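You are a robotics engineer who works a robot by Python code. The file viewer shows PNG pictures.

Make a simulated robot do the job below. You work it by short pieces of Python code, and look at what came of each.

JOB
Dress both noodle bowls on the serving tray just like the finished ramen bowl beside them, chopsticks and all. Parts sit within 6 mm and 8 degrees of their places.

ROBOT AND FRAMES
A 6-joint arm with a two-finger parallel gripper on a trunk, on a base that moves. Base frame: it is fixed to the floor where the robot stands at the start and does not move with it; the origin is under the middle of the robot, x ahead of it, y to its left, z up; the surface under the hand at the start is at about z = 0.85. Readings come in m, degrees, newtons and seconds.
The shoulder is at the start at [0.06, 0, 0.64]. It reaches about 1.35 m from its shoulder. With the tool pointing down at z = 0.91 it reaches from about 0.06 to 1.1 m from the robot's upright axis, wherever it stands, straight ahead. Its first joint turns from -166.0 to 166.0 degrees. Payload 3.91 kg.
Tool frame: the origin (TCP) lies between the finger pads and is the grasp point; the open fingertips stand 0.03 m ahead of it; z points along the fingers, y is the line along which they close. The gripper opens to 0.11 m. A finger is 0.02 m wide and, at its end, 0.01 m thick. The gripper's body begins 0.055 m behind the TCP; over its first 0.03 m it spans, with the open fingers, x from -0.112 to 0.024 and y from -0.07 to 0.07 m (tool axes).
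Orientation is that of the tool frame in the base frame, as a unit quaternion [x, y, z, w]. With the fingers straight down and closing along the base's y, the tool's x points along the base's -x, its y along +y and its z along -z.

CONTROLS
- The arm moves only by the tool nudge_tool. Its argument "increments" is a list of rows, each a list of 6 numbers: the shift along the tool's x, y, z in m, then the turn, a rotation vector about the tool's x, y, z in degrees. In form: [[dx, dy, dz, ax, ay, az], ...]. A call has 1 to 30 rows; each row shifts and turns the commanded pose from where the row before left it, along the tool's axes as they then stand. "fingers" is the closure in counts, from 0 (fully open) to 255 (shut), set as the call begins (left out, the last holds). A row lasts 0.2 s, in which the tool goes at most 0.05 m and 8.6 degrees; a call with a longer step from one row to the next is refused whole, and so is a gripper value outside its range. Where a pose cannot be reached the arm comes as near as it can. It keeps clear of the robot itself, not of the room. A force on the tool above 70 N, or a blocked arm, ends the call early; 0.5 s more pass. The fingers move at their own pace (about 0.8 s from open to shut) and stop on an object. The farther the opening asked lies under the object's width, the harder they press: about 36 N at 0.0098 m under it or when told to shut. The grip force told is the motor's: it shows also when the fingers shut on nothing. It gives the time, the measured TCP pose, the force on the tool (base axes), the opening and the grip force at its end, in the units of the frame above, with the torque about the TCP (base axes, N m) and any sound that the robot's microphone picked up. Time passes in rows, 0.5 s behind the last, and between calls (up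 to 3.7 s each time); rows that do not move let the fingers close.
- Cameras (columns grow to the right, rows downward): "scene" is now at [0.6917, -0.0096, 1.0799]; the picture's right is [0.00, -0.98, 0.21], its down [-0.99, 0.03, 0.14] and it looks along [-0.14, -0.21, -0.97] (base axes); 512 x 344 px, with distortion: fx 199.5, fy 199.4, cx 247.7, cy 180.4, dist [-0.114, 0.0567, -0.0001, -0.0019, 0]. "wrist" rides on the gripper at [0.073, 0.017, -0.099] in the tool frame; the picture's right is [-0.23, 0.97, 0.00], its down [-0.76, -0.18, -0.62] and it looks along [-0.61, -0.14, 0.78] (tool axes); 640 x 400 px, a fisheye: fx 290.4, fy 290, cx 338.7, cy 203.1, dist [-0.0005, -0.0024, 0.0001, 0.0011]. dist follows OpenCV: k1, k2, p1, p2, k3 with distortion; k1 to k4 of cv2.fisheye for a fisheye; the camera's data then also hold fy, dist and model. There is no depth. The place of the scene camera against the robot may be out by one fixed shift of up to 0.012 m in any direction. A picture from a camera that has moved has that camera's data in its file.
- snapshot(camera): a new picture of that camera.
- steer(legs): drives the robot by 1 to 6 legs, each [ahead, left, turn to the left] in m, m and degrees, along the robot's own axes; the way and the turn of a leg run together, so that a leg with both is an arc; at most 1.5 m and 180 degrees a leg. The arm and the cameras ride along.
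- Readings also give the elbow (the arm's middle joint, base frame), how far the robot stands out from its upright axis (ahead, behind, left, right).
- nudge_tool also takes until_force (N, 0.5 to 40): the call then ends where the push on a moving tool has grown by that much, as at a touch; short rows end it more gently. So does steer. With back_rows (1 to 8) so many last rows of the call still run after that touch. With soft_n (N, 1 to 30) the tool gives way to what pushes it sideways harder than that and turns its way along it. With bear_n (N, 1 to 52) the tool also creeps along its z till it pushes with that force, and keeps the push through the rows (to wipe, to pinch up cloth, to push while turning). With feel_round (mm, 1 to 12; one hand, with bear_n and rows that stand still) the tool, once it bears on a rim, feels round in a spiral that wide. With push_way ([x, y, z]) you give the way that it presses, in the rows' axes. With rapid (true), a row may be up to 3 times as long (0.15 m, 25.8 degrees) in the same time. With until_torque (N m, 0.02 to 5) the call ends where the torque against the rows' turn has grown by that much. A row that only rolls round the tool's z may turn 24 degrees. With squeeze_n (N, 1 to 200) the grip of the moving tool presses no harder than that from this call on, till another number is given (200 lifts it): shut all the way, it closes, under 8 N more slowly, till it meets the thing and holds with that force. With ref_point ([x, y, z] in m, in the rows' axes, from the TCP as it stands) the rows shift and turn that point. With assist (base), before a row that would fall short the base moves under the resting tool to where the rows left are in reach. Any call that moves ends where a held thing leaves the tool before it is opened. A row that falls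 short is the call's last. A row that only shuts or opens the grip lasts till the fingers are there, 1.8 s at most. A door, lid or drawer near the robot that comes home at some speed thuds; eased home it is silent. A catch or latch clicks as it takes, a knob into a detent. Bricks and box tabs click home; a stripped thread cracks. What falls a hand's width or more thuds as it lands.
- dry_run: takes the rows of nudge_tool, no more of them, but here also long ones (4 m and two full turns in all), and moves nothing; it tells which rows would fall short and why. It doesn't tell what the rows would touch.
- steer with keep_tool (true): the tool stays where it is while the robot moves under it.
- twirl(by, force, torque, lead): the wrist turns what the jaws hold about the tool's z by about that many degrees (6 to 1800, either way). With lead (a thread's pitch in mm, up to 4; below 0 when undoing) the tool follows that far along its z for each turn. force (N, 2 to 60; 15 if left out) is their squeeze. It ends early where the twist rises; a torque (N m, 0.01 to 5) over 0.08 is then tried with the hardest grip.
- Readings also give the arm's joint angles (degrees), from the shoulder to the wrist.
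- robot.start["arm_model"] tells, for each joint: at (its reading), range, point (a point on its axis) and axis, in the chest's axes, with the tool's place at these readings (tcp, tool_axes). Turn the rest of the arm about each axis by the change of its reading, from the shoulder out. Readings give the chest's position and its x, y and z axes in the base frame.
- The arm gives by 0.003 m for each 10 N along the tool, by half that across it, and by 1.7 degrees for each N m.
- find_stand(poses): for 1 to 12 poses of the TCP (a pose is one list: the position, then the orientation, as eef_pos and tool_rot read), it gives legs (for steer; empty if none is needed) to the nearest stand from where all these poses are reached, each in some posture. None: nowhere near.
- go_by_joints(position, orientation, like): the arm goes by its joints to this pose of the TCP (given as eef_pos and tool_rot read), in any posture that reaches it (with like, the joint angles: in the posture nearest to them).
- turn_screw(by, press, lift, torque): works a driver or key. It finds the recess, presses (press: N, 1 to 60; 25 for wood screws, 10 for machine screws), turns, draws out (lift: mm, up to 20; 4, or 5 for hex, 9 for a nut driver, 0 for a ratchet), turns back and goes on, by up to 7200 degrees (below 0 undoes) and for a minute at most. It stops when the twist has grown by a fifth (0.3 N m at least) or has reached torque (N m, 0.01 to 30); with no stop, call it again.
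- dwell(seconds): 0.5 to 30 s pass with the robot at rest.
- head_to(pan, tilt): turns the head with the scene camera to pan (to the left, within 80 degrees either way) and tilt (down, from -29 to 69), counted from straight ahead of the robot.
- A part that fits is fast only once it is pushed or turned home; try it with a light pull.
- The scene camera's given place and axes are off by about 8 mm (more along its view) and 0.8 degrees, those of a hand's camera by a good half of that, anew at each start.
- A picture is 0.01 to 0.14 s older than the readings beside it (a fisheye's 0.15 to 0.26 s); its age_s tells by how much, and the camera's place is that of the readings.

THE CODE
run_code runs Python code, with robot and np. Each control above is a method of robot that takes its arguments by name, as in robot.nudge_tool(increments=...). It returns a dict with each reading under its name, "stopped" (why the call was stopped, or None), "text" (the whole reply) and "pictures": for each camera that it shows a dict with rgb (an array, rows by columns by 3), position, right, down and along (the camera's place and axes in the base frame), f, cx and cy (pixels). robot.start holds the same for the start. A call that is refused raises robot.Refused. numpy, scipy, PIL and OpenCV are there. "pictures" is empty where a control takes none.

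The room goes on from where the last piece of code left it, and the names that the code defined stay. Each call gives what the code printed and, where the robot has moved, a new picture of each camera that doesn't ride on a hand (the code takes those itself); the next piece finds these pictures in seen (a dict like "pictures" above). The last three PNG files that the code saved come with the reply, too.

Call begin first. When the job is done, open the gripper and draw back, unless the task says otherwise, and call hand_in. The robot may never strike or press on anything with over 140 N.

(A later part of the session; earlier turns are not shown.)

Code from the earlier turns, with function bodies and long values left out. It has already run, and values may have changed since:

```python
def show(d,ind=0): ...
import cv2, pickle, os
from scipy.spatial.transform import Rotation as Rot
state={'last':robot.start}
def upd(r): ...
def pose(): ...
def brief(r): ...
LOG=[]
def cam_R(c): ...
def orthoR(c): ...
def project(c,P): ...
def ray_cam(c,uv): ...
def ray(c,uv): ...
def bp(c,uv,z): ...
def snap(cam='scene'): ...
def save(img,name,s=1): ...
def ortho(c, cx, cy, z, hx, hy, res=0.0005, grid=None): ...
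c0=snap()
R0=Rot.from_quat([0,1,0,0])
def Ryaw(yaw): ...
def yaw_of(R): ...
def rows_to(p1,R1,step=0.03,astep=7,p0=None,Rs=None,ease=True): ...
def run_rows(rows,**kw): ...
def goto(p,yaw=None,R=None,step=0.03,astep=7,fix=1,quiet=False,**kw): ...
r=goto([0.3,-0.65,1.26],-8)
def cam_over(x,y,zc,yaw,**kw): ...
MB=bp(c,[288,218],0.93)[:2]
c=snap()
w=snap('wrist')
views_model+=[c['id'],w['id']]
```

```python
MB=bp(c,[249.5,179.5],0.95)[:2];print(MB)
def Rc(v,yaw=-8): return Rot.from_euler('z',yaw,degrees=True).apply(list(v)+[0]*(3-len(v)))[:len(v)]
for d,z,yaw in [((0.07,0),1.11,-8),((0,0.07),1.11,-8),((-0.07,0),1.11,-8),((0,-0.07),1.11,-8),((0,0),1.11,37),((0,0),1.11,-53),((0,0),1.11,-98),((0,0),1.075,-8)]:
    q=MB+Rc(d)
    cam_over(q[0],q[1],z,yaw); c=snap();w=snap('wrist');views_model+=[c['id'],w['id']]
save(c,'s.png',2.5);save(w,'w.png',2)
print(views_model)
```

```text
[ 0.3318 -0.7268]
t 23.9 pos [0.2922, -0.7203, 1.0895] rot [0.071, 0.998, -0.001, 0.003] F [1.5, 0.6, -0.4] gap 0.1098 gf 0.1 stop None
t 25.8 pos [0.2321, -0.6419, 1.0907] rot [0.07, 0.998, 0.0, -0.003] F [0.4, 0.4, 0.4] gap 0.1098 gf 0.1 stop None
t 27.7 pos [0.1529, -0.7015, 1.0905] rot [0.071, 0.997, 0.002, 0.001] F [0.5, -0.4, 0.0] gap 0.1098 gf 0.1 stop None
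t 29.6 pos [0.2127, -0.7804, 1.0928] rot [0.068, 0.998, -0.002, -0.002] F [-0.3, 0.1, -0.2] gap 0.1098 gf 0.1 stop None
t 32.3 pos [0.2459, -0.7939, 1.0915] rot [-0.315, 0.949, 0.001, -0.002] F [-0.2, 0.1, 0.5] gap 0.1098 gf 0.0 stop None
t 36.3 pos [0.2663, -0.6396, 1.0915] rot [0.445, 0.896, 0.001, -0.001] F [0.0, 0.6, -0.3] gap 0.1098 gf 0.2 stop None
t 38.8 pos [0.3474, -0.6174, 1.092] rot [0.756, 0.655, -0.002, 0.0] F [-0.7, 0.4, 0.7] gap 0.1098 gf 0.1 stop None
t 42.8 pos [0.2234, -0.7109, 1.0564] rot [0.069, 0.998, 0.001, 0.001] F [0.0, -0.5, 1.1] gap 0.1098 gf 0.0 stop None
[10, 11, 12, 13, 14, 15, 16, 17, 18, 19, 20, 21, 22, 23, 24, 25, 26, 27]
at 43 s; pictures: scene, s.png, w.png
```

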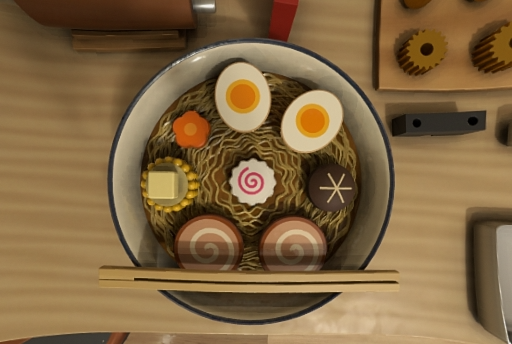

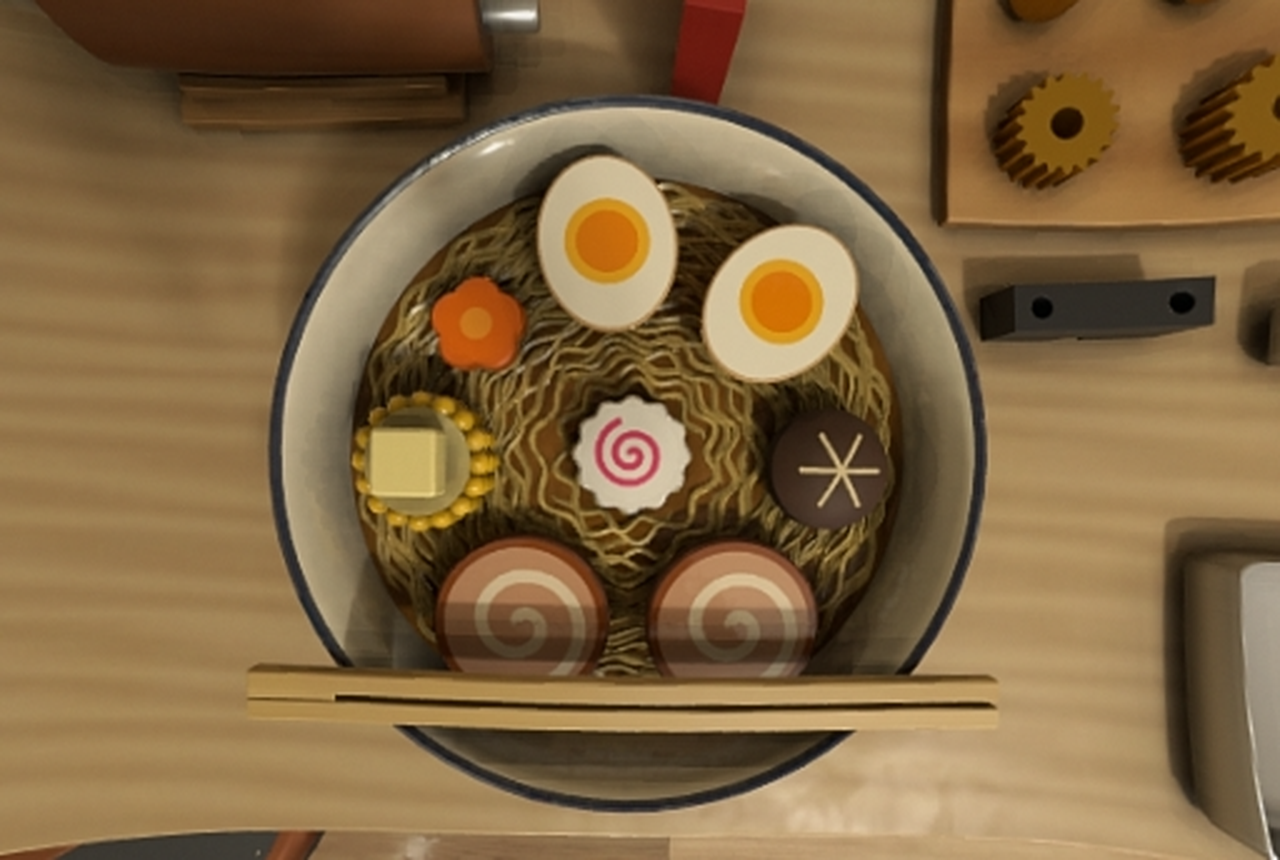

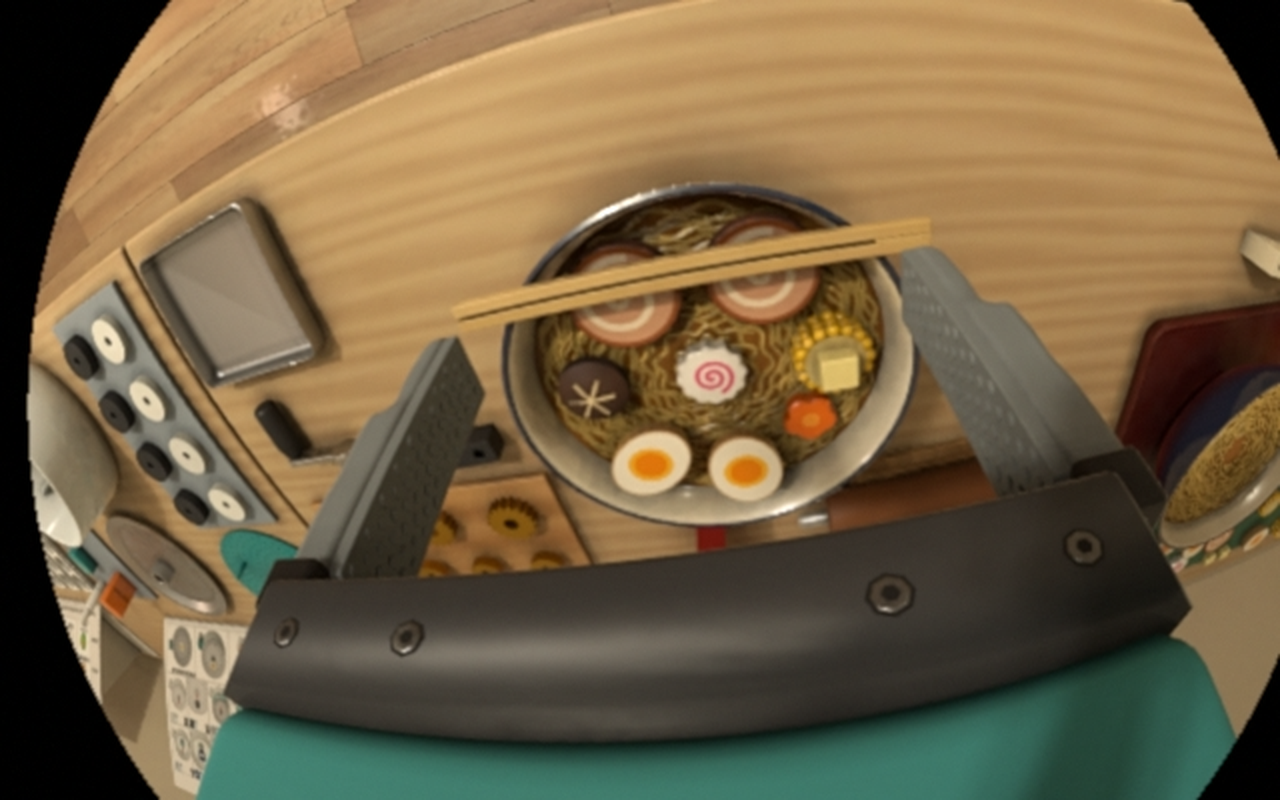

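```python
def mosaic(ims,cols):
    h=max(i.shape[0] for i in ims);w=max(i.shape[1] for i in ims)
    rows=int(np.ceil(len(ims)/cols));M=np.zeros((rows*h,cols*w,3),np.uint8)
    for k,i in enumerate(ims): M[(k//cols)*h:(k//cols)*h+i.shape[0],(k%cols)*w:(k%cols)*w+i.shape[1]]=i
    return M
def crop_at(c,P,half,s=1):
    u,v=np.round(project(c,P)).astype(int)
    im=cv2.copyMakeBorder(c['rgb'],400,400,400,400,cv2.BORDER_CONSTANT)[v+400-half:v+400+half,u+400-half:u+400+half]
    return cv2.resize(im,None,fx=s,fy=s,interpolation=cv2.INTER_CUBIC)
P=[MB[0],MB[1],0.93]
save(mosaic([crop_at(LOG[i],P,130,2.5) for i in (12,14,16,18)],2),'a.png')
save(mosaic([crop_at(LOG[i],P,130,2.5) for i in (13,17,21,25)],2),'b.png')
```

```text
at 43 s; pictures: a.png, b.png
```

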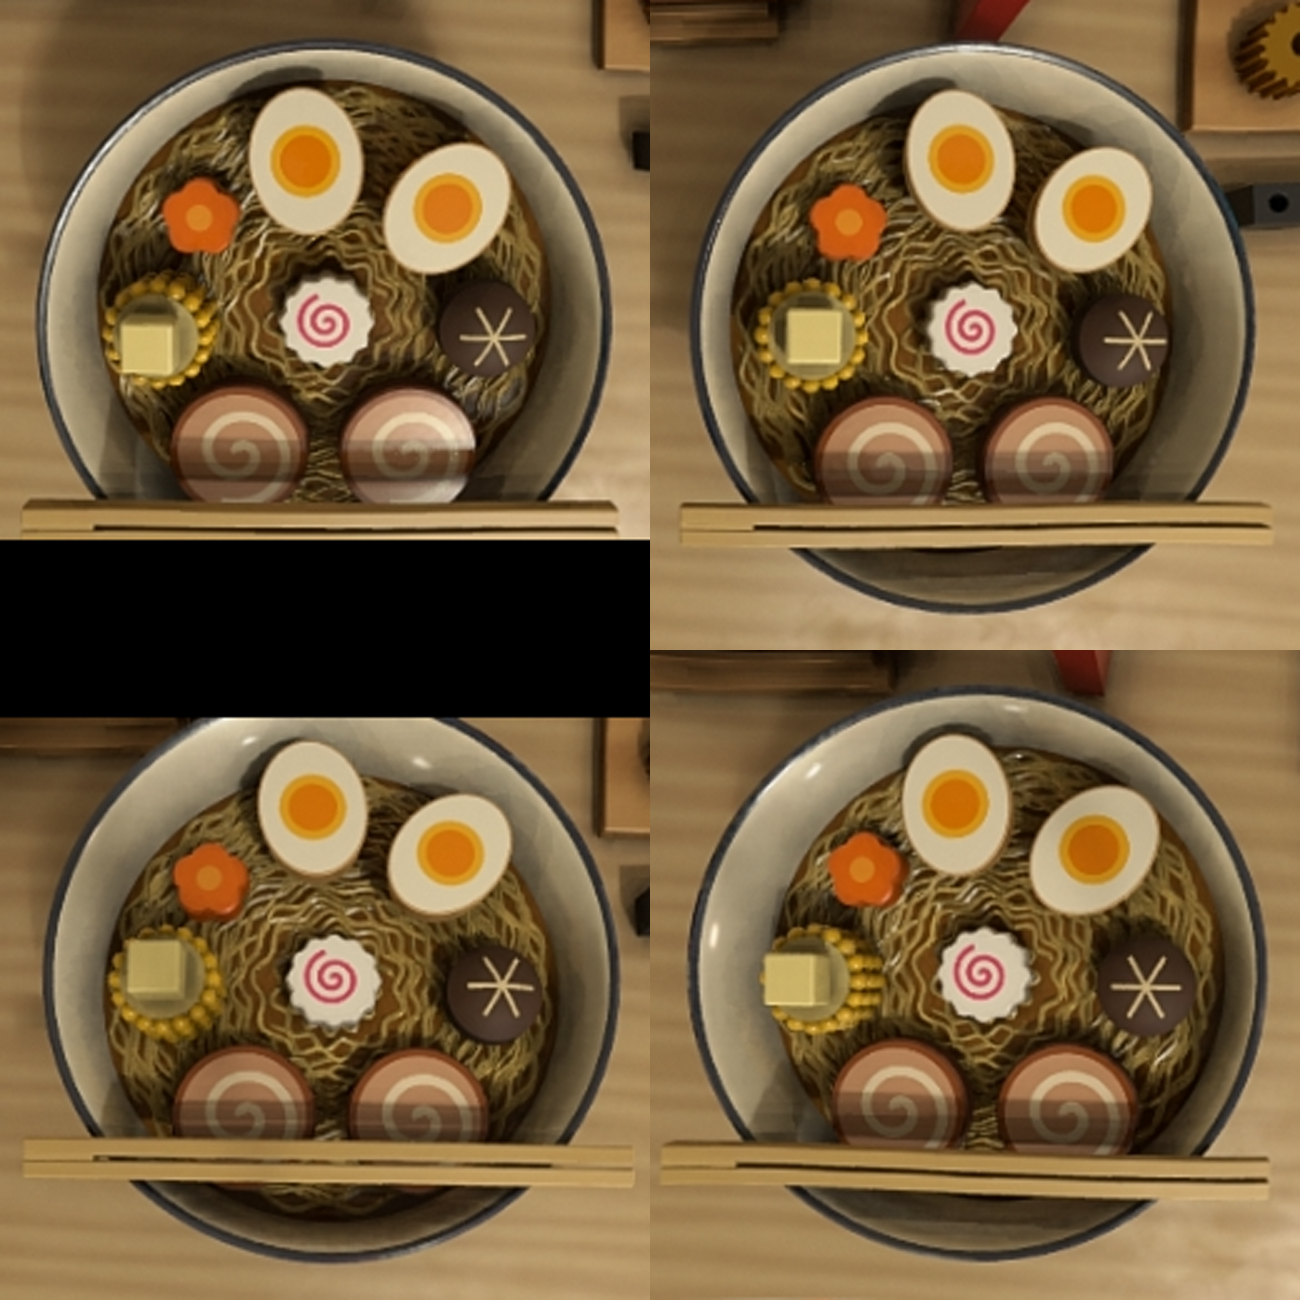

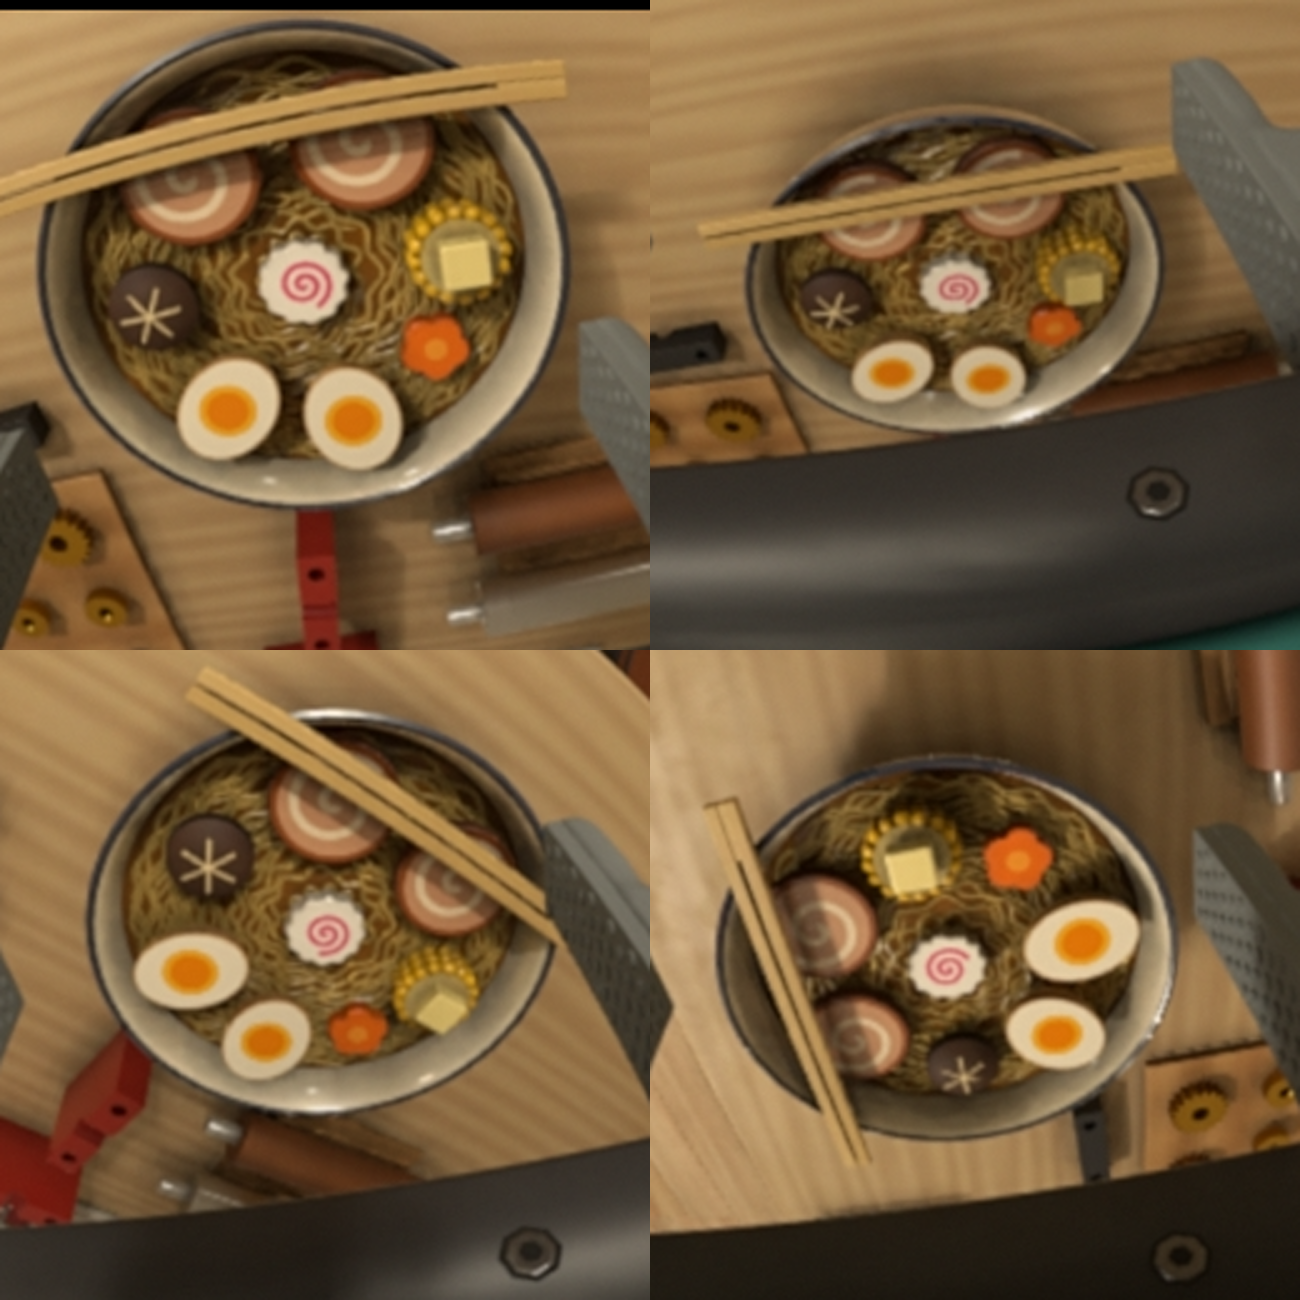

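```python
def rr(r): 
    p=np.array(r['eef_pos']);R=Rot.from_quat(r['tool_rot']);print(r['t'],p,np.degrees((R*Ryaw(-8).inv()).as_rotvec()).round(2),r['joint angles'],r['robot x, y, heading'],r['chest axes'][0])
rr(state['last'])
rr(upd(robot.dwell(seconds=1)))
rr(upd(robot.nudge_tool(increments=[[0]*6])))
rr(upd(robot.nudge_tool(increments=[[0,0,-0.03,0,0,0]]*3)))
rr(upd(robot.dwell(seconds=0.5)))
rr(upd(robot.dwell(seconds=1)))
rr(upd(robot.nudge_tool(increments=[[0]*6])))
rr(upd(robot.nudge_tool(increments=[[0,0.03,0,0,0,0]]*3)))
rr(upd(robot.dwell(seconds=0.5)))
rr(upd(robot.dwell(seconds=1)))
rr(upd(robot.nudge_tool(increments=[[0]*6])))
for k in range(3): rr(upd(robot.nudge_tool(increments=[[0,0.001,0,0,0,0]])))
for k in range(3): rr(upd(robot.nudge_tool(increments=[[0,-0.001,0,0,0,0]])))
```

```text
42.8 [ 0.2234 -0.7109  1.0564] [ 0.11 -0.12  0.09] [77.1, 13.1, 0.0, 75.7, 0.2, 91.1, -69.3] [0.0, 0.0035, 0.2] [1.0, 0.0, -0.0017]
43.8 [ 0.2233 -0.7109  1.0564] [ 0.11 -0.12  0.09] [77.2, 13.1, 0.0, 75.7, 0.2, 91.1, -69.3] [0.0, 0.0035, 0.2] [1.0, 0.0, -0.0017]
44.0 [ 0.2233 -0.7109  1.0564] [ 0.11 -0.12  0.09] [77.2, 13.1, 0.0, 75.7, 0.2, 91.1, -69.3] [0.0, 0.0035, 0.2] [1.0, 0.0, -0.0017]
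45.1 [ 0.2234 -0.7099  1.1464] [ 0.11 -0.12  0.09] [77.2, 14.9, 0.0, 63.6, 0.2, 101.3, -69.3] [0.0, 0.0035, 0.2] [1.0, 0.0, -0.0017]
45.6 [ 0.2234 -0.7101  1.1459] [ 0.11 -0.12  0.09] [77.2, 15.0, 0.0, 63.6, 0.2, 101.3, -69.3] [0.0, 0.0035, 0.2] [1.0, 0.0, -0.0017]
46.6 [ 0.2234 -0.7101  1.1459] [ 0.11 -0.12  0.09] [77.2, 15.0, 0.0, 63.6, 0.2, 101.3, -69.3] [0.0, 0.0035, 0.2] [1.0, 0.0, -0.0017]
46.9 [ 0.2234 -0.7102  1.1459] [ 0.11 -0.12  0.09] [77.2, 15.0, 0.0, 63.6, 0.2, 101.3, -69.3] [0.0, 0.0035, 0.2] [1.0, 0.0, -0.0017]
48.1 [ 0.2353 -0.6219  1.1471] [-0.24 -0.1   0.09] [74.3, 6.0, 0.0, 75.2, -0.1, 98.4, -66.4] [0.0, 0.0035, 0.2] [1.0, -0.0001, -0.0016]
48.6 [ 0.2353 -0.6215  1.1476] [-0.12 -0.11  0.09] [74.3, 6.0, 0.0, 75.2, -0.1, 98.5, -66.4] [0.0, 0.0035, 0.2] [1.0, 0.0, -0.0016]
49.6 [ 0.2353 -0.6215  1.1476] [-0.12 -0.11  0.09] [74.3, 6.0, 0.0, 75.2, 0.0, 98.5, -66.4] [0.0, 0.0035, 0.2] [1.0, 0.0, -0.0016]
49.8 [ 0.2354 -0.6215  1.1476] [-0.12 -0.11  0.09] [74.3, 6.0, 0.0, 75.2, 0.0, 98.5, -66.4] [0.0, 0.0035, 0.2] [1.0, 0.0, -0.0016]
50.3 [ 0.2354 -0.6205  1.1468] [-0.12 -0.11  0.09] [74.2, 5.9, 0.0, 75.3, -0.1, 98.4, -66.3] [0.0, 0.0035, 0.2] [1.0, 0.0, -0.0016]
50.8 [ 0.2359 -0.619   1.1473] [-0.12 -0.11  0.09] [74.2, 5.7, 0.0, 75.5, 0.0, 98.3, -66.4] [0.0, 0.0035, 0.2] [1.0, 0.0, -0.0016]
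51.3 [ 0.2354 -0.6179  1.1468] [-0.12 -0.11  0.09] [74.2, 5.7, 0.0, 75.7, -0.1, 98.3, -66.3] [0.0, 0.0035, 0.2] [1.0, 0.0, -0.0016]
52.0 [ 0.2362 -0.619   1.1477] [-0.12 -0.11  0.09] [74.2, 5.8, 0.0, 75.5, 0.0, 98.4, -66.3] [0.0, 0.0035, 0.2] [1.0, 0.0, -0.0016]
52.6 [ 0.2354 -0.6197  1.1451] [-0.12 -0.11  0.09] [74.3, 5.8, 0.0, 75.5, 0.0, 98.3, -66.4] [0.0, 0.0035, 0.2] [1.0, 0.0, -0.0016]
53.2 [ 0.2361 -0.6206  1.1465] [-0.12 -0.11  0.09] [74.3, 5.9, 0.0, 75.3, 0.0, 98.4, -66.4] [0.0, 0.0035, 0.2] [1.0, 0.0, -0.0016]
at 53 s; pictures: scene
```

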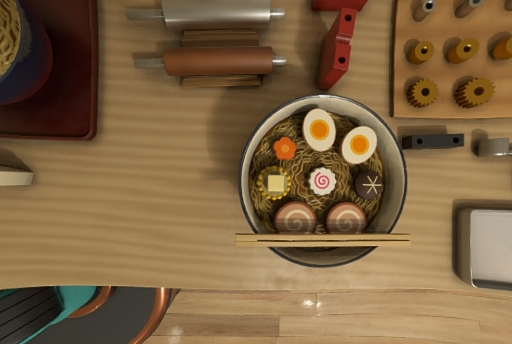

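```python
def toC(p,ang=-8): 
    p=np.array(p,float);o=p.copy();o[...,:2]=p[...,:2]@Rot.from_euler('z',ang,degrees=True).as_matrix()[:2,:2];return o
def fromC(p,ang=-8): return toC(p,-ang)
for uv in [(157,35),(300,55),(400,73),(145,100),(130,200),(113,330)]:
    q=bp(c0,uv,0.85);print(uv,q,toC(q))
# filtered commanded pose
p,R=pose()
cmd={'p':np.array([0.2357,-0.6207,1.1466]),'R':R}
def send(rows,gain=0.3,**kw):
    r=None
    for i in range(0,len(rows),30):
        part=rows[i:i+30]
        r=upd(robot.nudge_tool(increments=part,**kw))
        p,R=cmd['p'],cmd['R']
        for row in part:
            p=p+R.apply(row[:3]);R=R*Rot.from_rotvec(np.radians(row[3:]))
        pm,Rm=pose()
        last=(i+30>=len(rows))
        if r['stopped']:
            cmd['p'],cmd['R']=pm,Rm;print('STOPPED',r['stopped']);break
        g=gain if last else 0
        r['res']=pm-p; r['ares']=np.degrees((Rm*R.inv()).as_rotvec())
        cmd['p']=p+g*(pm-p);cmd['R']=Rot.from_rotvec(g*(Rm*R.inv()).as_rotvec())*R
    return r
def extras(r):
    ex=[l for l in r['text'].split('\n') if not any(l.startswith(k) for k in ['t:','eef_pos','tool_rot','wrist_','finger_gap','grasp_force','joint','elbow','robot x','stands','chest','head pan'])]
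    if ex: print('   >>',ex)
def goto(p,yaw=None,R=None,step=0.03,astep=7,hold=2,quiet=False,gain=0.3,**kw):
    if R is None: R=Ryaw(yaw) if yaw is not None else cmd['R']
    r=send(rows_to(p,R,step,astep,cmd['p'],cmd['R'])+[[0]*6]*hold,gain=gain,**kw)
    if not quiet: print('t',r['t'],'pos',r['eef_pos'],'yaw %.1f'%yaw_of(pose()[1]),'res',(r.get('res',np.zeros(3))*1000).round(1),r.get('ares',np.zeros(3)).round(2),'F',r['wrist_force'],'gap',r['finger_gap'],'gf',r['grasp_force'],'j',r['joint angles'][-2:],r['stopped'] or '')
    extras(r)
    return r
goto([0.2357,-0.62,1.2],-8)
views_B2=[]
cam_over(0.56,-0.31,1.2,-8);c=snap();w=snap('wrist');views_B2+=[c['id'],w['id']]
save(c,'s.png',2);save(w,'w.png',2)
```

```text
(157, 35) [1.0391 0.2192 0.85  ] [0.9985 0.3617 0.85  ]
(300, 55) [ 0.991  -0.1053  0.85  ] [0.996  0.0337 0.85  ]
(400, 73) [ 0.9546 -0.3376  0.85  ] [ 0.9923 -0.2015  0.85  ]
(145, 100) [0.8881 0.2432 0.85  ] [0.8456 0.3644 0.85  ]
(130, 200) [0.664  0.2754 0.85  ] [0.6192 0.3651 0.85  ]
(113, 330) [0.3665 0.3193 0.85  ] [0.3185 0.3672 0.85  ]
t 54.2 pos [0.2378, -0.6183, 1.1998] yaw -7.9 res [ 2.1  1.7 -0.2] [-0.12 -0.11  0.09] F [0.2, -0.1, -0.1] gap 0.1098 gf 0.1 j [104.5, -66.3] 
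   >> ['mean force: [0.22, 0.52, 1.37]']
t 57.7 pos [0.4516, -0.295, 1.181] yaw -7.9 res [ 0.8 -0.4 -0.7] [-0.24 -0.1   0.09] F [0.3, 0.7, 0.4] gap 0.1098 gf 0.1 j [101.2, -29.2] 
   >> ['mean force: [0.35, 0.2, -0.03]']
at 58 s; pictures: scene, s.png, w.png
```

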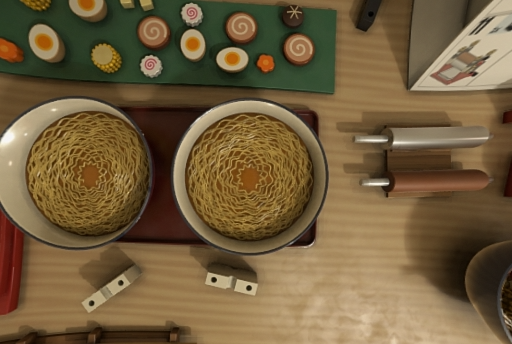

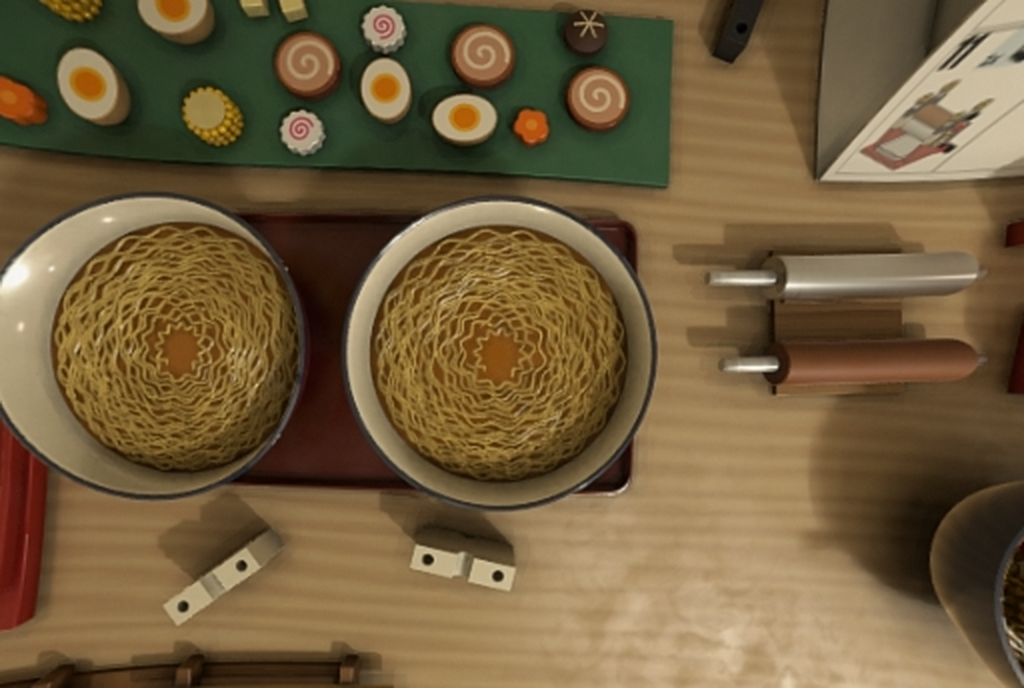

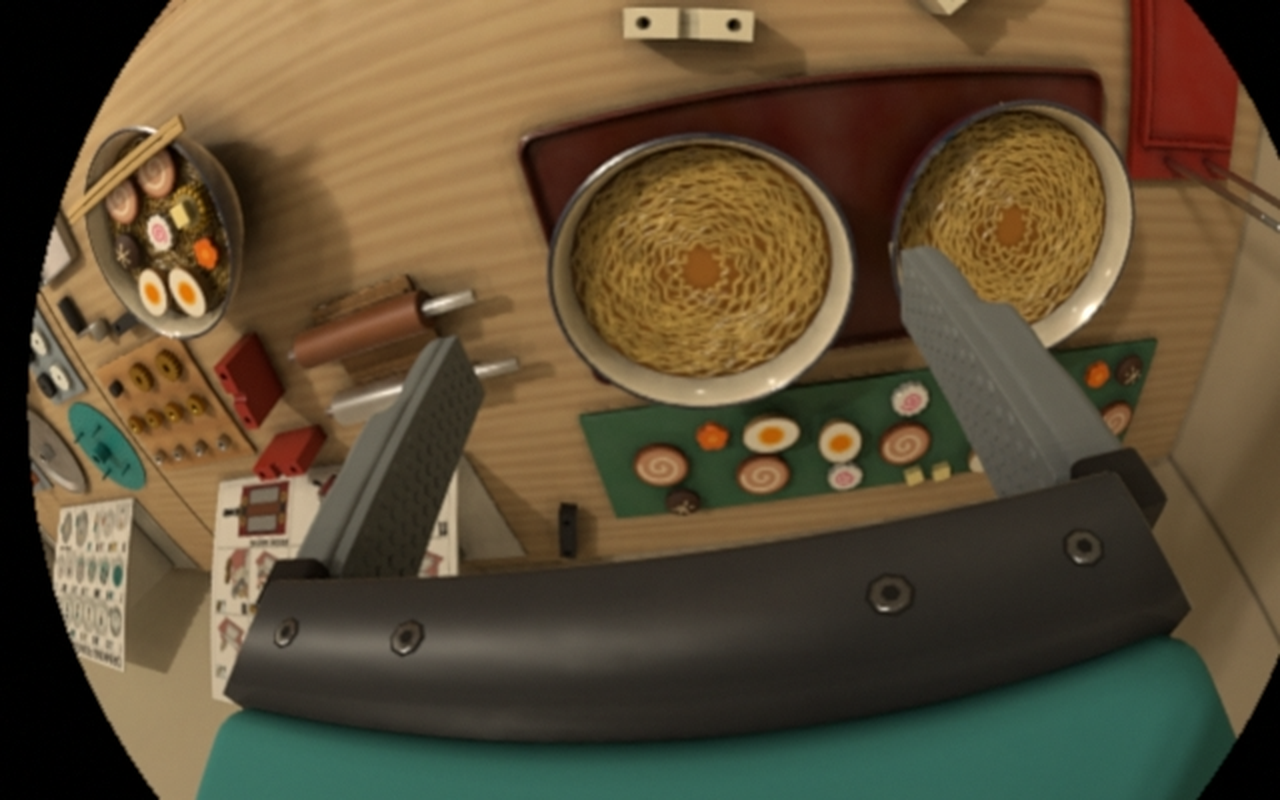

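```python
B2=bp(c,[250.5,177],0.965)[:2];print('B2',B2,toC(B2))
B1=bp(c,[72,173],0.965)[:2];print('B1',B1,toC(B1))
def both(lst):
    c=snap();w=snap('wrist');
    for k in (c,w): k['cmdp']=cmd['p'].copy();k['cmdq']=cmd['R'].as_quat()
    lst+=[c['id'],w['id']];return c,w
views_B1=[];views_leaf=[]
for d,z,yaw in [((0,0),1.10,-8),((0.06,0),1.12,-8),((-0.02,-0.06),1.12,-8),((0,0.06),1.12,-53)]:
    q=B2+Rc(d);cam_over(q[0],q[1],z,yaw,hold=3);both(views_B2)
for d,z,yaw in [((0,-0.06),1.12,-8),((0,0),1.10,-8),((0.06,0),1.12,-8),((0,0.06),1.14,30)]:
    q=B1+Rc(d);cam_over(q[0],q[1],z,yaw,hold=3);both(views_B1)
save(mosaic([LOG[i]['rgb'] for i in views_B2[2::2]+views_B1[::2]],2),'a.png')
```

```text
B2 [ 0.5629 -0.3148] [ 0.6013 -0.2334]
B1 [ 0.598  -0.0989] [ 0.6059 -0.0147]
t 59.5 pos [0.4527, -0.2985, 1.0813] yaw -7.9 res [-1.   0.9 -0.4] [-0.12 -0.11  0.09] F [0.2, 0.5, -0.1] gap 0.1098 gf 0.2 j [90.8, -29.4] 
   >> ['mean force: [0.14, -0.19, -0.3]']
t 60.9 pos [0.5112, -0.3093, 1.1001] yaw -7.9 res [-1.9 -1.5 -1.6] [0.35 0.09 0.09] F [0.1, 0.5, -0.8] gap 0.1098 gf 0.0 j [93.0, -26.5] 
   >> ['mean force: [0.12, -0.15, 0.28]']
t 62.6 pos [0.4255, -0.3572, 1.1023] yaw -7.9 res [-0.1 -1.1  0.6] [-0.    0.    0.09] F [-0.4, 0.2, -0.1] gap 0.1098 gf 0.1 j [92.9, -36.4] 
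   >> ['mean force: [-0.51, -0.34, -0.19]']
t 65.6 pos [0.5052, -0.1678, 1.1015] yaw -53.0 res [ 0.3 -0.5 -0.2] [0.05 0.1  0.02] F [0.1, -0.1, -0.7] gap 0.1098 gf 0.1 j [93.4, 32.3] 
   >> ['mean force: [0.16, 0.16, -0.13]']
t 67.8 pos [0.4802, -0.1438, 1.0997] yaw -7.8 res [-0.2 -0.8 -2. ] [-0.   0.   0.2] F [0.4, -0.1, -0.7] gap 0.1098 gf 0.0 j [93.6, -10.9] 
   >> ['mean force: [-0.08, -0.13, -0.08]']
t 69.3 pos [0.4897, -0.0844, 1.0809] yaw -7.9 res [ 0.9 -0.8 -0.8] [-0.11  0.01  0.09] F [-0.4, 0.7, 0.4] gap 0.1098 gf 0.1 j [91.7, -3.0] 
   >> ['mean force: [-0.01, 0.34, -0.53]']
t 70.8 pos [0.5479, -0.0916, 1.1008] yaw -7.9 res [-0.3  0.3 -0.9] [-0.   -0.    0.09] F [0.4, 0.2, -0.4] gap 0.1098 gf 0.0 j [92.9, -2.6] 
   >> ['mean force: [0.33, -0.2, -0.02]']
t 72.9 pos [0.5108, -0.0938, 1.1226] yaw 29.5 res [-0.   0.9  0.9] [-0.14  0.08 -0.45] F [-0.5, 0.3, -0.9] gap 0.1098 gf 0.1 j [95.5, -41.4] 
   >> ['mean force: [-0.01, -0.19, 0.37]']
at 73 s; pictures: scene, a.png
```

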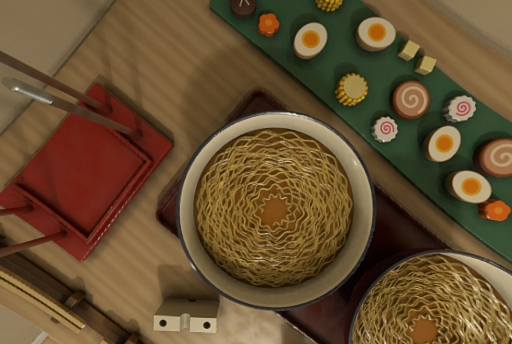

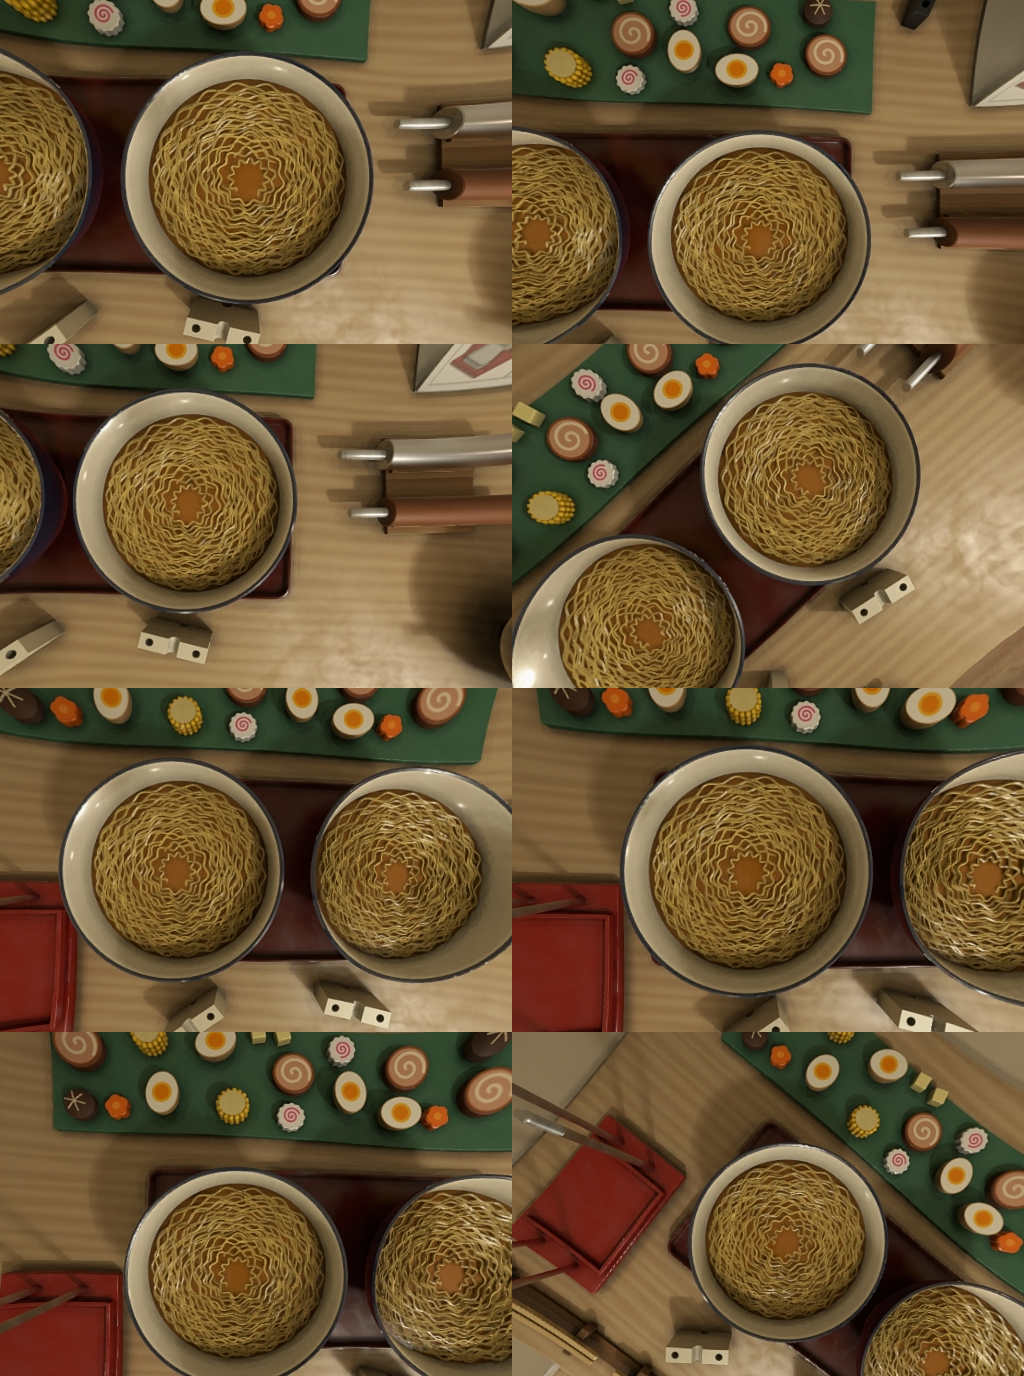

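```python
_ex=extras
def extras(r):
    ex=[l for l in r['text'].split('\n') if not any(l.startswith(k) for k in ['t:','eef_pos','tool_rot','wrist_','finger_gap','grasp_force','joint','elbow','robot x','stands','chest','head pan','mean force'])]
    if ex: print('   >>',ex)
for v in [0.16,0.06,-0.04,-0.14,-0.24,-0.32]:
    q=fromC([0.85,v]);cam_over(q[0],q[1],1.06,-8,hold=3);both(views_leaf)
save(mosaic([cv2.resize(LOG[i]['rgb'],None,fx=1.4,fy=1.4,interpolation=cv2.INTER_CUBIC) for i in views_leaf[::2]],2),'a.png')
def cam_look(target,dist,yaw,tx,ty,**kw):
    R=Ryaw(yaw)*Rot.from_rotvec(np.radians([tx,ty,0]))
    cpos=np.array(target)-R.apply([0,0,dist])
    p=cpos-R.apply([-0.1103,0,-0.0183])
    return goto(p,R=R,**kw)
T=fromC([0.83,-0.08,0.87])
for dist,yaw,tx,ty in [(0.27,-8,0,0),(0.27,-8,25,0),(0.27,-8,-25,0),(0.30,-8,0,-22),(0.27,-8,0,15),(0.27,-60,0,0),(0.27,-98,0,0),(0.27,-30,0,0),(0.27,40,0,0),(0.27,82,0,0)]:
    R=Ryaw(yaw)*Rot.from_rotvec(np.radians([tx,ty,0]));cpos=T-R.apply([0,0,dist]);p=cpos-R.apply([-0.1103,0,-0.0183])
    print(dist,yaw,tx,ty,'cam',toC(cpos),'tcp',toC(p),'headtop',toC(cpos+R.apply([-0.02,0,-0.2])))
```

```text
t 75.8 pos [0.7543, 0.0555, 1.0427] yaw -8.1 res [-0.5  0.   1. ] [ 0.23 -0.02 -0.15] F [0.7, 0.9, -0.5] gap 0.1098 gf 0.2 j [88.6, 12.7] 
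t 77.5 pos [0.7413, -0.0432, 1.0421] yaw -8.3 res [0.4 0.3 0.4] [-0.1   0.24 -0.26] F [-1.0, 0.1, -0.4] gap 0.1098 gf 0.0 j [88.3, 4.5] 
t 79.2 pos [0.728, -0.1435, 1.0428] yaw -8.3 res [ 1.1 -0.9  1.1] [-0.1   0.24 -0.26] F [0.9, 0.3, 1.0] gap 0.1098 gf 0.0 j [88.3, -3.9] 
t 81.3 pos [0.714, -0.2426, 1.0412] yaw -7.7 res [ 1.  -1.  -0.5] [-0.02 -0.23  0.32] F [0.6, 0.0, -0.8] gap 0.1098 gf 0.1 j [88.2, -12.6] 
t 83.2 pos [0.6999, -0.3417, 1.042] yaw -7.7 res [ 0.8 -1.1  0.3] [-0.02 -0.23  0.32] F [0.5, -0.1, 0.0] gap 0.1098 gf 0.1 j [89.0, -20.4] 
t 84.6 pos [0.6874, -0.4183, 1.0423] yaw -7.7 res [-0.6  1.5  0.6] [-0.02 -0.23  0.32] F [0.5, -0.2, 0.2] gap 0.1098 gf 0.0 j [90.2, -26.1] 
0.27 -8 0 0 cam [ 0.83 -0.08  1.14] tcp [ 0.7197 -0.08    1.1217] headtop [ 0.85 -0.08  1.34]
0.27 -8 25 0 cam [0.83   0.0341 1.1147] tcp [0.7197 0.0264 1.0981] headtop [0.85   0.1186 1.296 ]
0.27 -8 -25 0 cam [ 0.83   -0.1941  1.1147] tcp [ 0.7197 -0.1864  1.0981] headtop [ 0.85   -0.2786  1.296 ]
0.3 -8 0 -22 cam [ 0.7176 -0.08    1.1482] tcp [ 0.6222 -0.08    1.0899] headtop [ 0.6612 -0.08    1.3411]
0.27 -8 0 15 cam [ 0.8999 -0.08    1.1308] tcp [ 0.7886 -0.08    1.1417] headtop [ 0.971  -0.08    1.3188]
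0.27 -60 0 0 cam [ 0.83 -0.08  1.14] tcp [0.7621 0.0069 1.1217] headtop [ 0.8423 -0.0958  1.34  ]
0.27 -98 0 0 cam [ 0.83 -0.08  1.14] tcp [0.83   0.0303 1.1217] headtop [ 0.83 -0.1   1.34]
0.27 -30 0 0 cam [ 0.83 -0.08  1.14] tcp [ 0.7277 -0.0387  1.1217] headtop [ 0.8485 -0.0875  1.34  ]
0.27 40 0 0 cam [ 0.83 -0.08  1.14] tcp [ 0.7562 -0.162   1.1217] headtop [ 0.8434 -0.0651  1.34  ]
0.27 82 0 0 cam [ 0.83 -0.08  1.14] tcp [ 0.83   -0.1903  1.1217] headtop [ 0.83 -0.06  1.34]
at 85 s; pictures: scene, a.png
```

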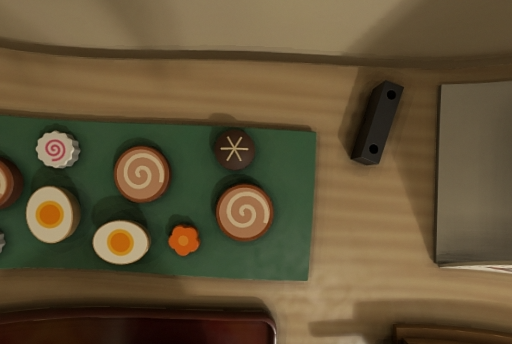

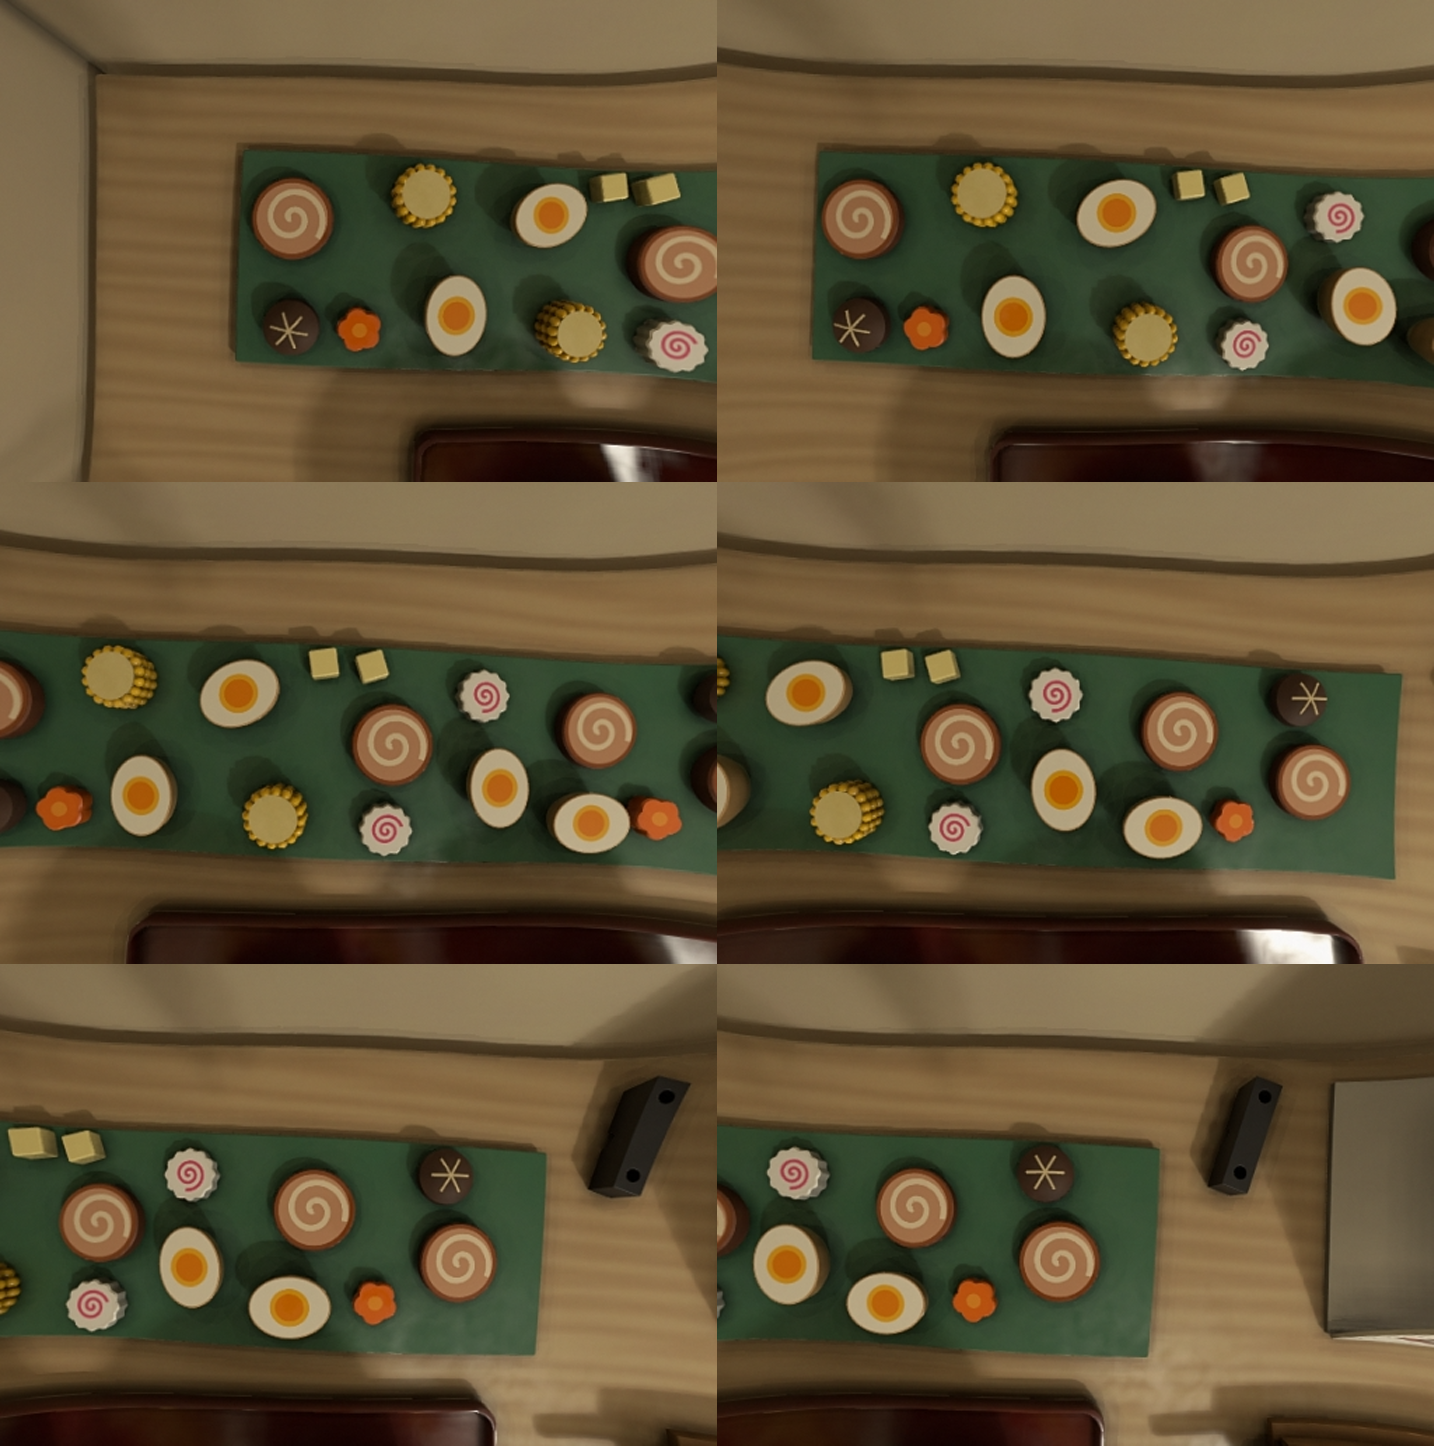

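```python
views_cal=[]
goto(fromC([0.68,-0.2,1.12]),-8)
for u,dist,yaw,tx,ty in [(0.80,0.27,-8,0,0),(0.80,0.27,-8,25,0),(0.80,0.27,-8,-25,0),(0.80,0.30,-8,0,-22),(0.72,0.27,-8,0,15),(0.80,0.25,-55,0,0),(0.80,0.25,-98,0,0),(0.78,0.25,-140,0,0),(0.80,0.33,-50,0,0),(0.80,0.25,35,0,0),(0.80,0.25,82,0,0),(0.78,0.25,125,0,0)]:
    T=fromC([u,-0.08,0.87])
    r=cam_look(T,dist,yaw,tx,ty,hold=3);both(views_cal)
    if r['stopped']: break
save(mosaic([LOG[i]['rgb'] for i in views_cal[::2]],3),'a.png')
save(mosaic([cv2.resize(LOG[i]['rgb'],None,fx=0.8,fy=0.8,interpolation=cv2.INTER_AREA) for i in views_cal[1::2]],3),'b.png')
```

```text
t 86.6 pos [0.6453, -0.2922, 1.1203] yaw -8.3 res [-0.2  0.5  0.3] [ 0.02  0.23 -0.26] F [0.2, 0.6, 0.1] gap 0.1098 gf 0.2 j [96.1, -18.3] 
t 88.4 pos [0.6719, -0.1732, 1.122] yaw -8.3 res [0.  2.  0.3] [ 0.02  0.23 -0.26] F [0.5, -0.8, 0.7] gap 0.1098 gf 0.1 j [96.0, -7.7] 
t 90.9 pos [0.6883, -0.0708, 1.0971] yaw -8.0 res [ 1.6 -0.9 -1. ] [ 0.11  0.1  -0.01] F [-0.1, -0.4, 0.5] gap 0.1098 gf 0.1 j [95.1, 8.0] 
t 94.2 pos [0.6568, -0.281, 1.0988] yaw -7.8 res [-0.2 -0.5  0.7] [0.01 0.09 0.15] F [-0.8, -0.4, 0.1] gap 0.1098 gf 0.1 j [102.3, -21.3] 
t 96.8 pos [0.5745, -0.1619, 1.0891] yaw -8.0 res [-0.8 -0.3 -0.8] [-0.3  -0.06 -0.12] F [-1.1, -1.1, 0.1] gap 0.1098 gf 0.0 j [68.7, -11.7] 
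t 99.1 pos [0.6619, -0.174, 1.1436] yaw -7.8 res [ 1.  -0.3  1.9] [0.24 0.07 0.1 ] F [0.8, 0.2, -0.2] gap 0.1098 gf 0.0 j [113.1, -8.1] 
t 101.5 pos [0.7182, -0.1006, 1.1005] yaw -55.3 res [ 0.4 -0.4 -1.2] [ 0.05  0.1  -0.28] F [-0.1, 0.6, -0.6] gap 0.1098 gf 0.0 j [94.1, 46.5] 
t 103.8 pos [0.7965, -0.0813, 1.1018] yaw -97.9 res [0.1 0.  0.1] [-0.15  0.17  0.13] F [-0.5, 0.3, 0.6] gap 0.1098 gf 0.1 j [96.7, 91.5] 
t 106.1 pos [0.8463, -0.1167, 1.1015] yaw -140.1 res [ 0.5  0.2 -0.2] [-0.47 -0.05 -0.12] F [-0.3, 0.4, 0.6] gap 0.1098 gf 0.1 j [99.0, 131.6] 
t 109.6 pos [0.7096, -0.1067, 1.1821] yaw -50.1 res [-0.6 -0.6  0.4] [ 0.26  0.01 -0.05] F [0.3, -0.1, 0.7] gap 0.1098 gf 0.0 j [103.2, 40.7] 
t 113.6 pos [0.6905, -0.2547, 1.1021] yaw 35.0 res [-0.2 -0.9  0.4] [0.11 0.03 0.02] F [-0.2, -0.4, 0.3] gap 0.1098 gf 0.0 j [94.4, -57.0] 
t 115.9 pos [0.767, -0.2989, 1.101] yaw 81.9 res [ 1.3  0.9 -0.7] [ 0.15 -0.17 -0.11] F [0.1, 0.6, -0.1] gap 0.1098 gf 0.0 j [97.8, -105.1] 
t 118.2 pos [0.825, -0.2776, 1.1013] yaw 125.2 res [ 0.5  0.5 -0.4] [-0.41 -0.04  0.23] F [-0.2, 0.5, -0.3] gap 0.1098 gf 0.1 j [100.3, -145.3]
at 118 s; pictures: scene, a.png, b.png
```

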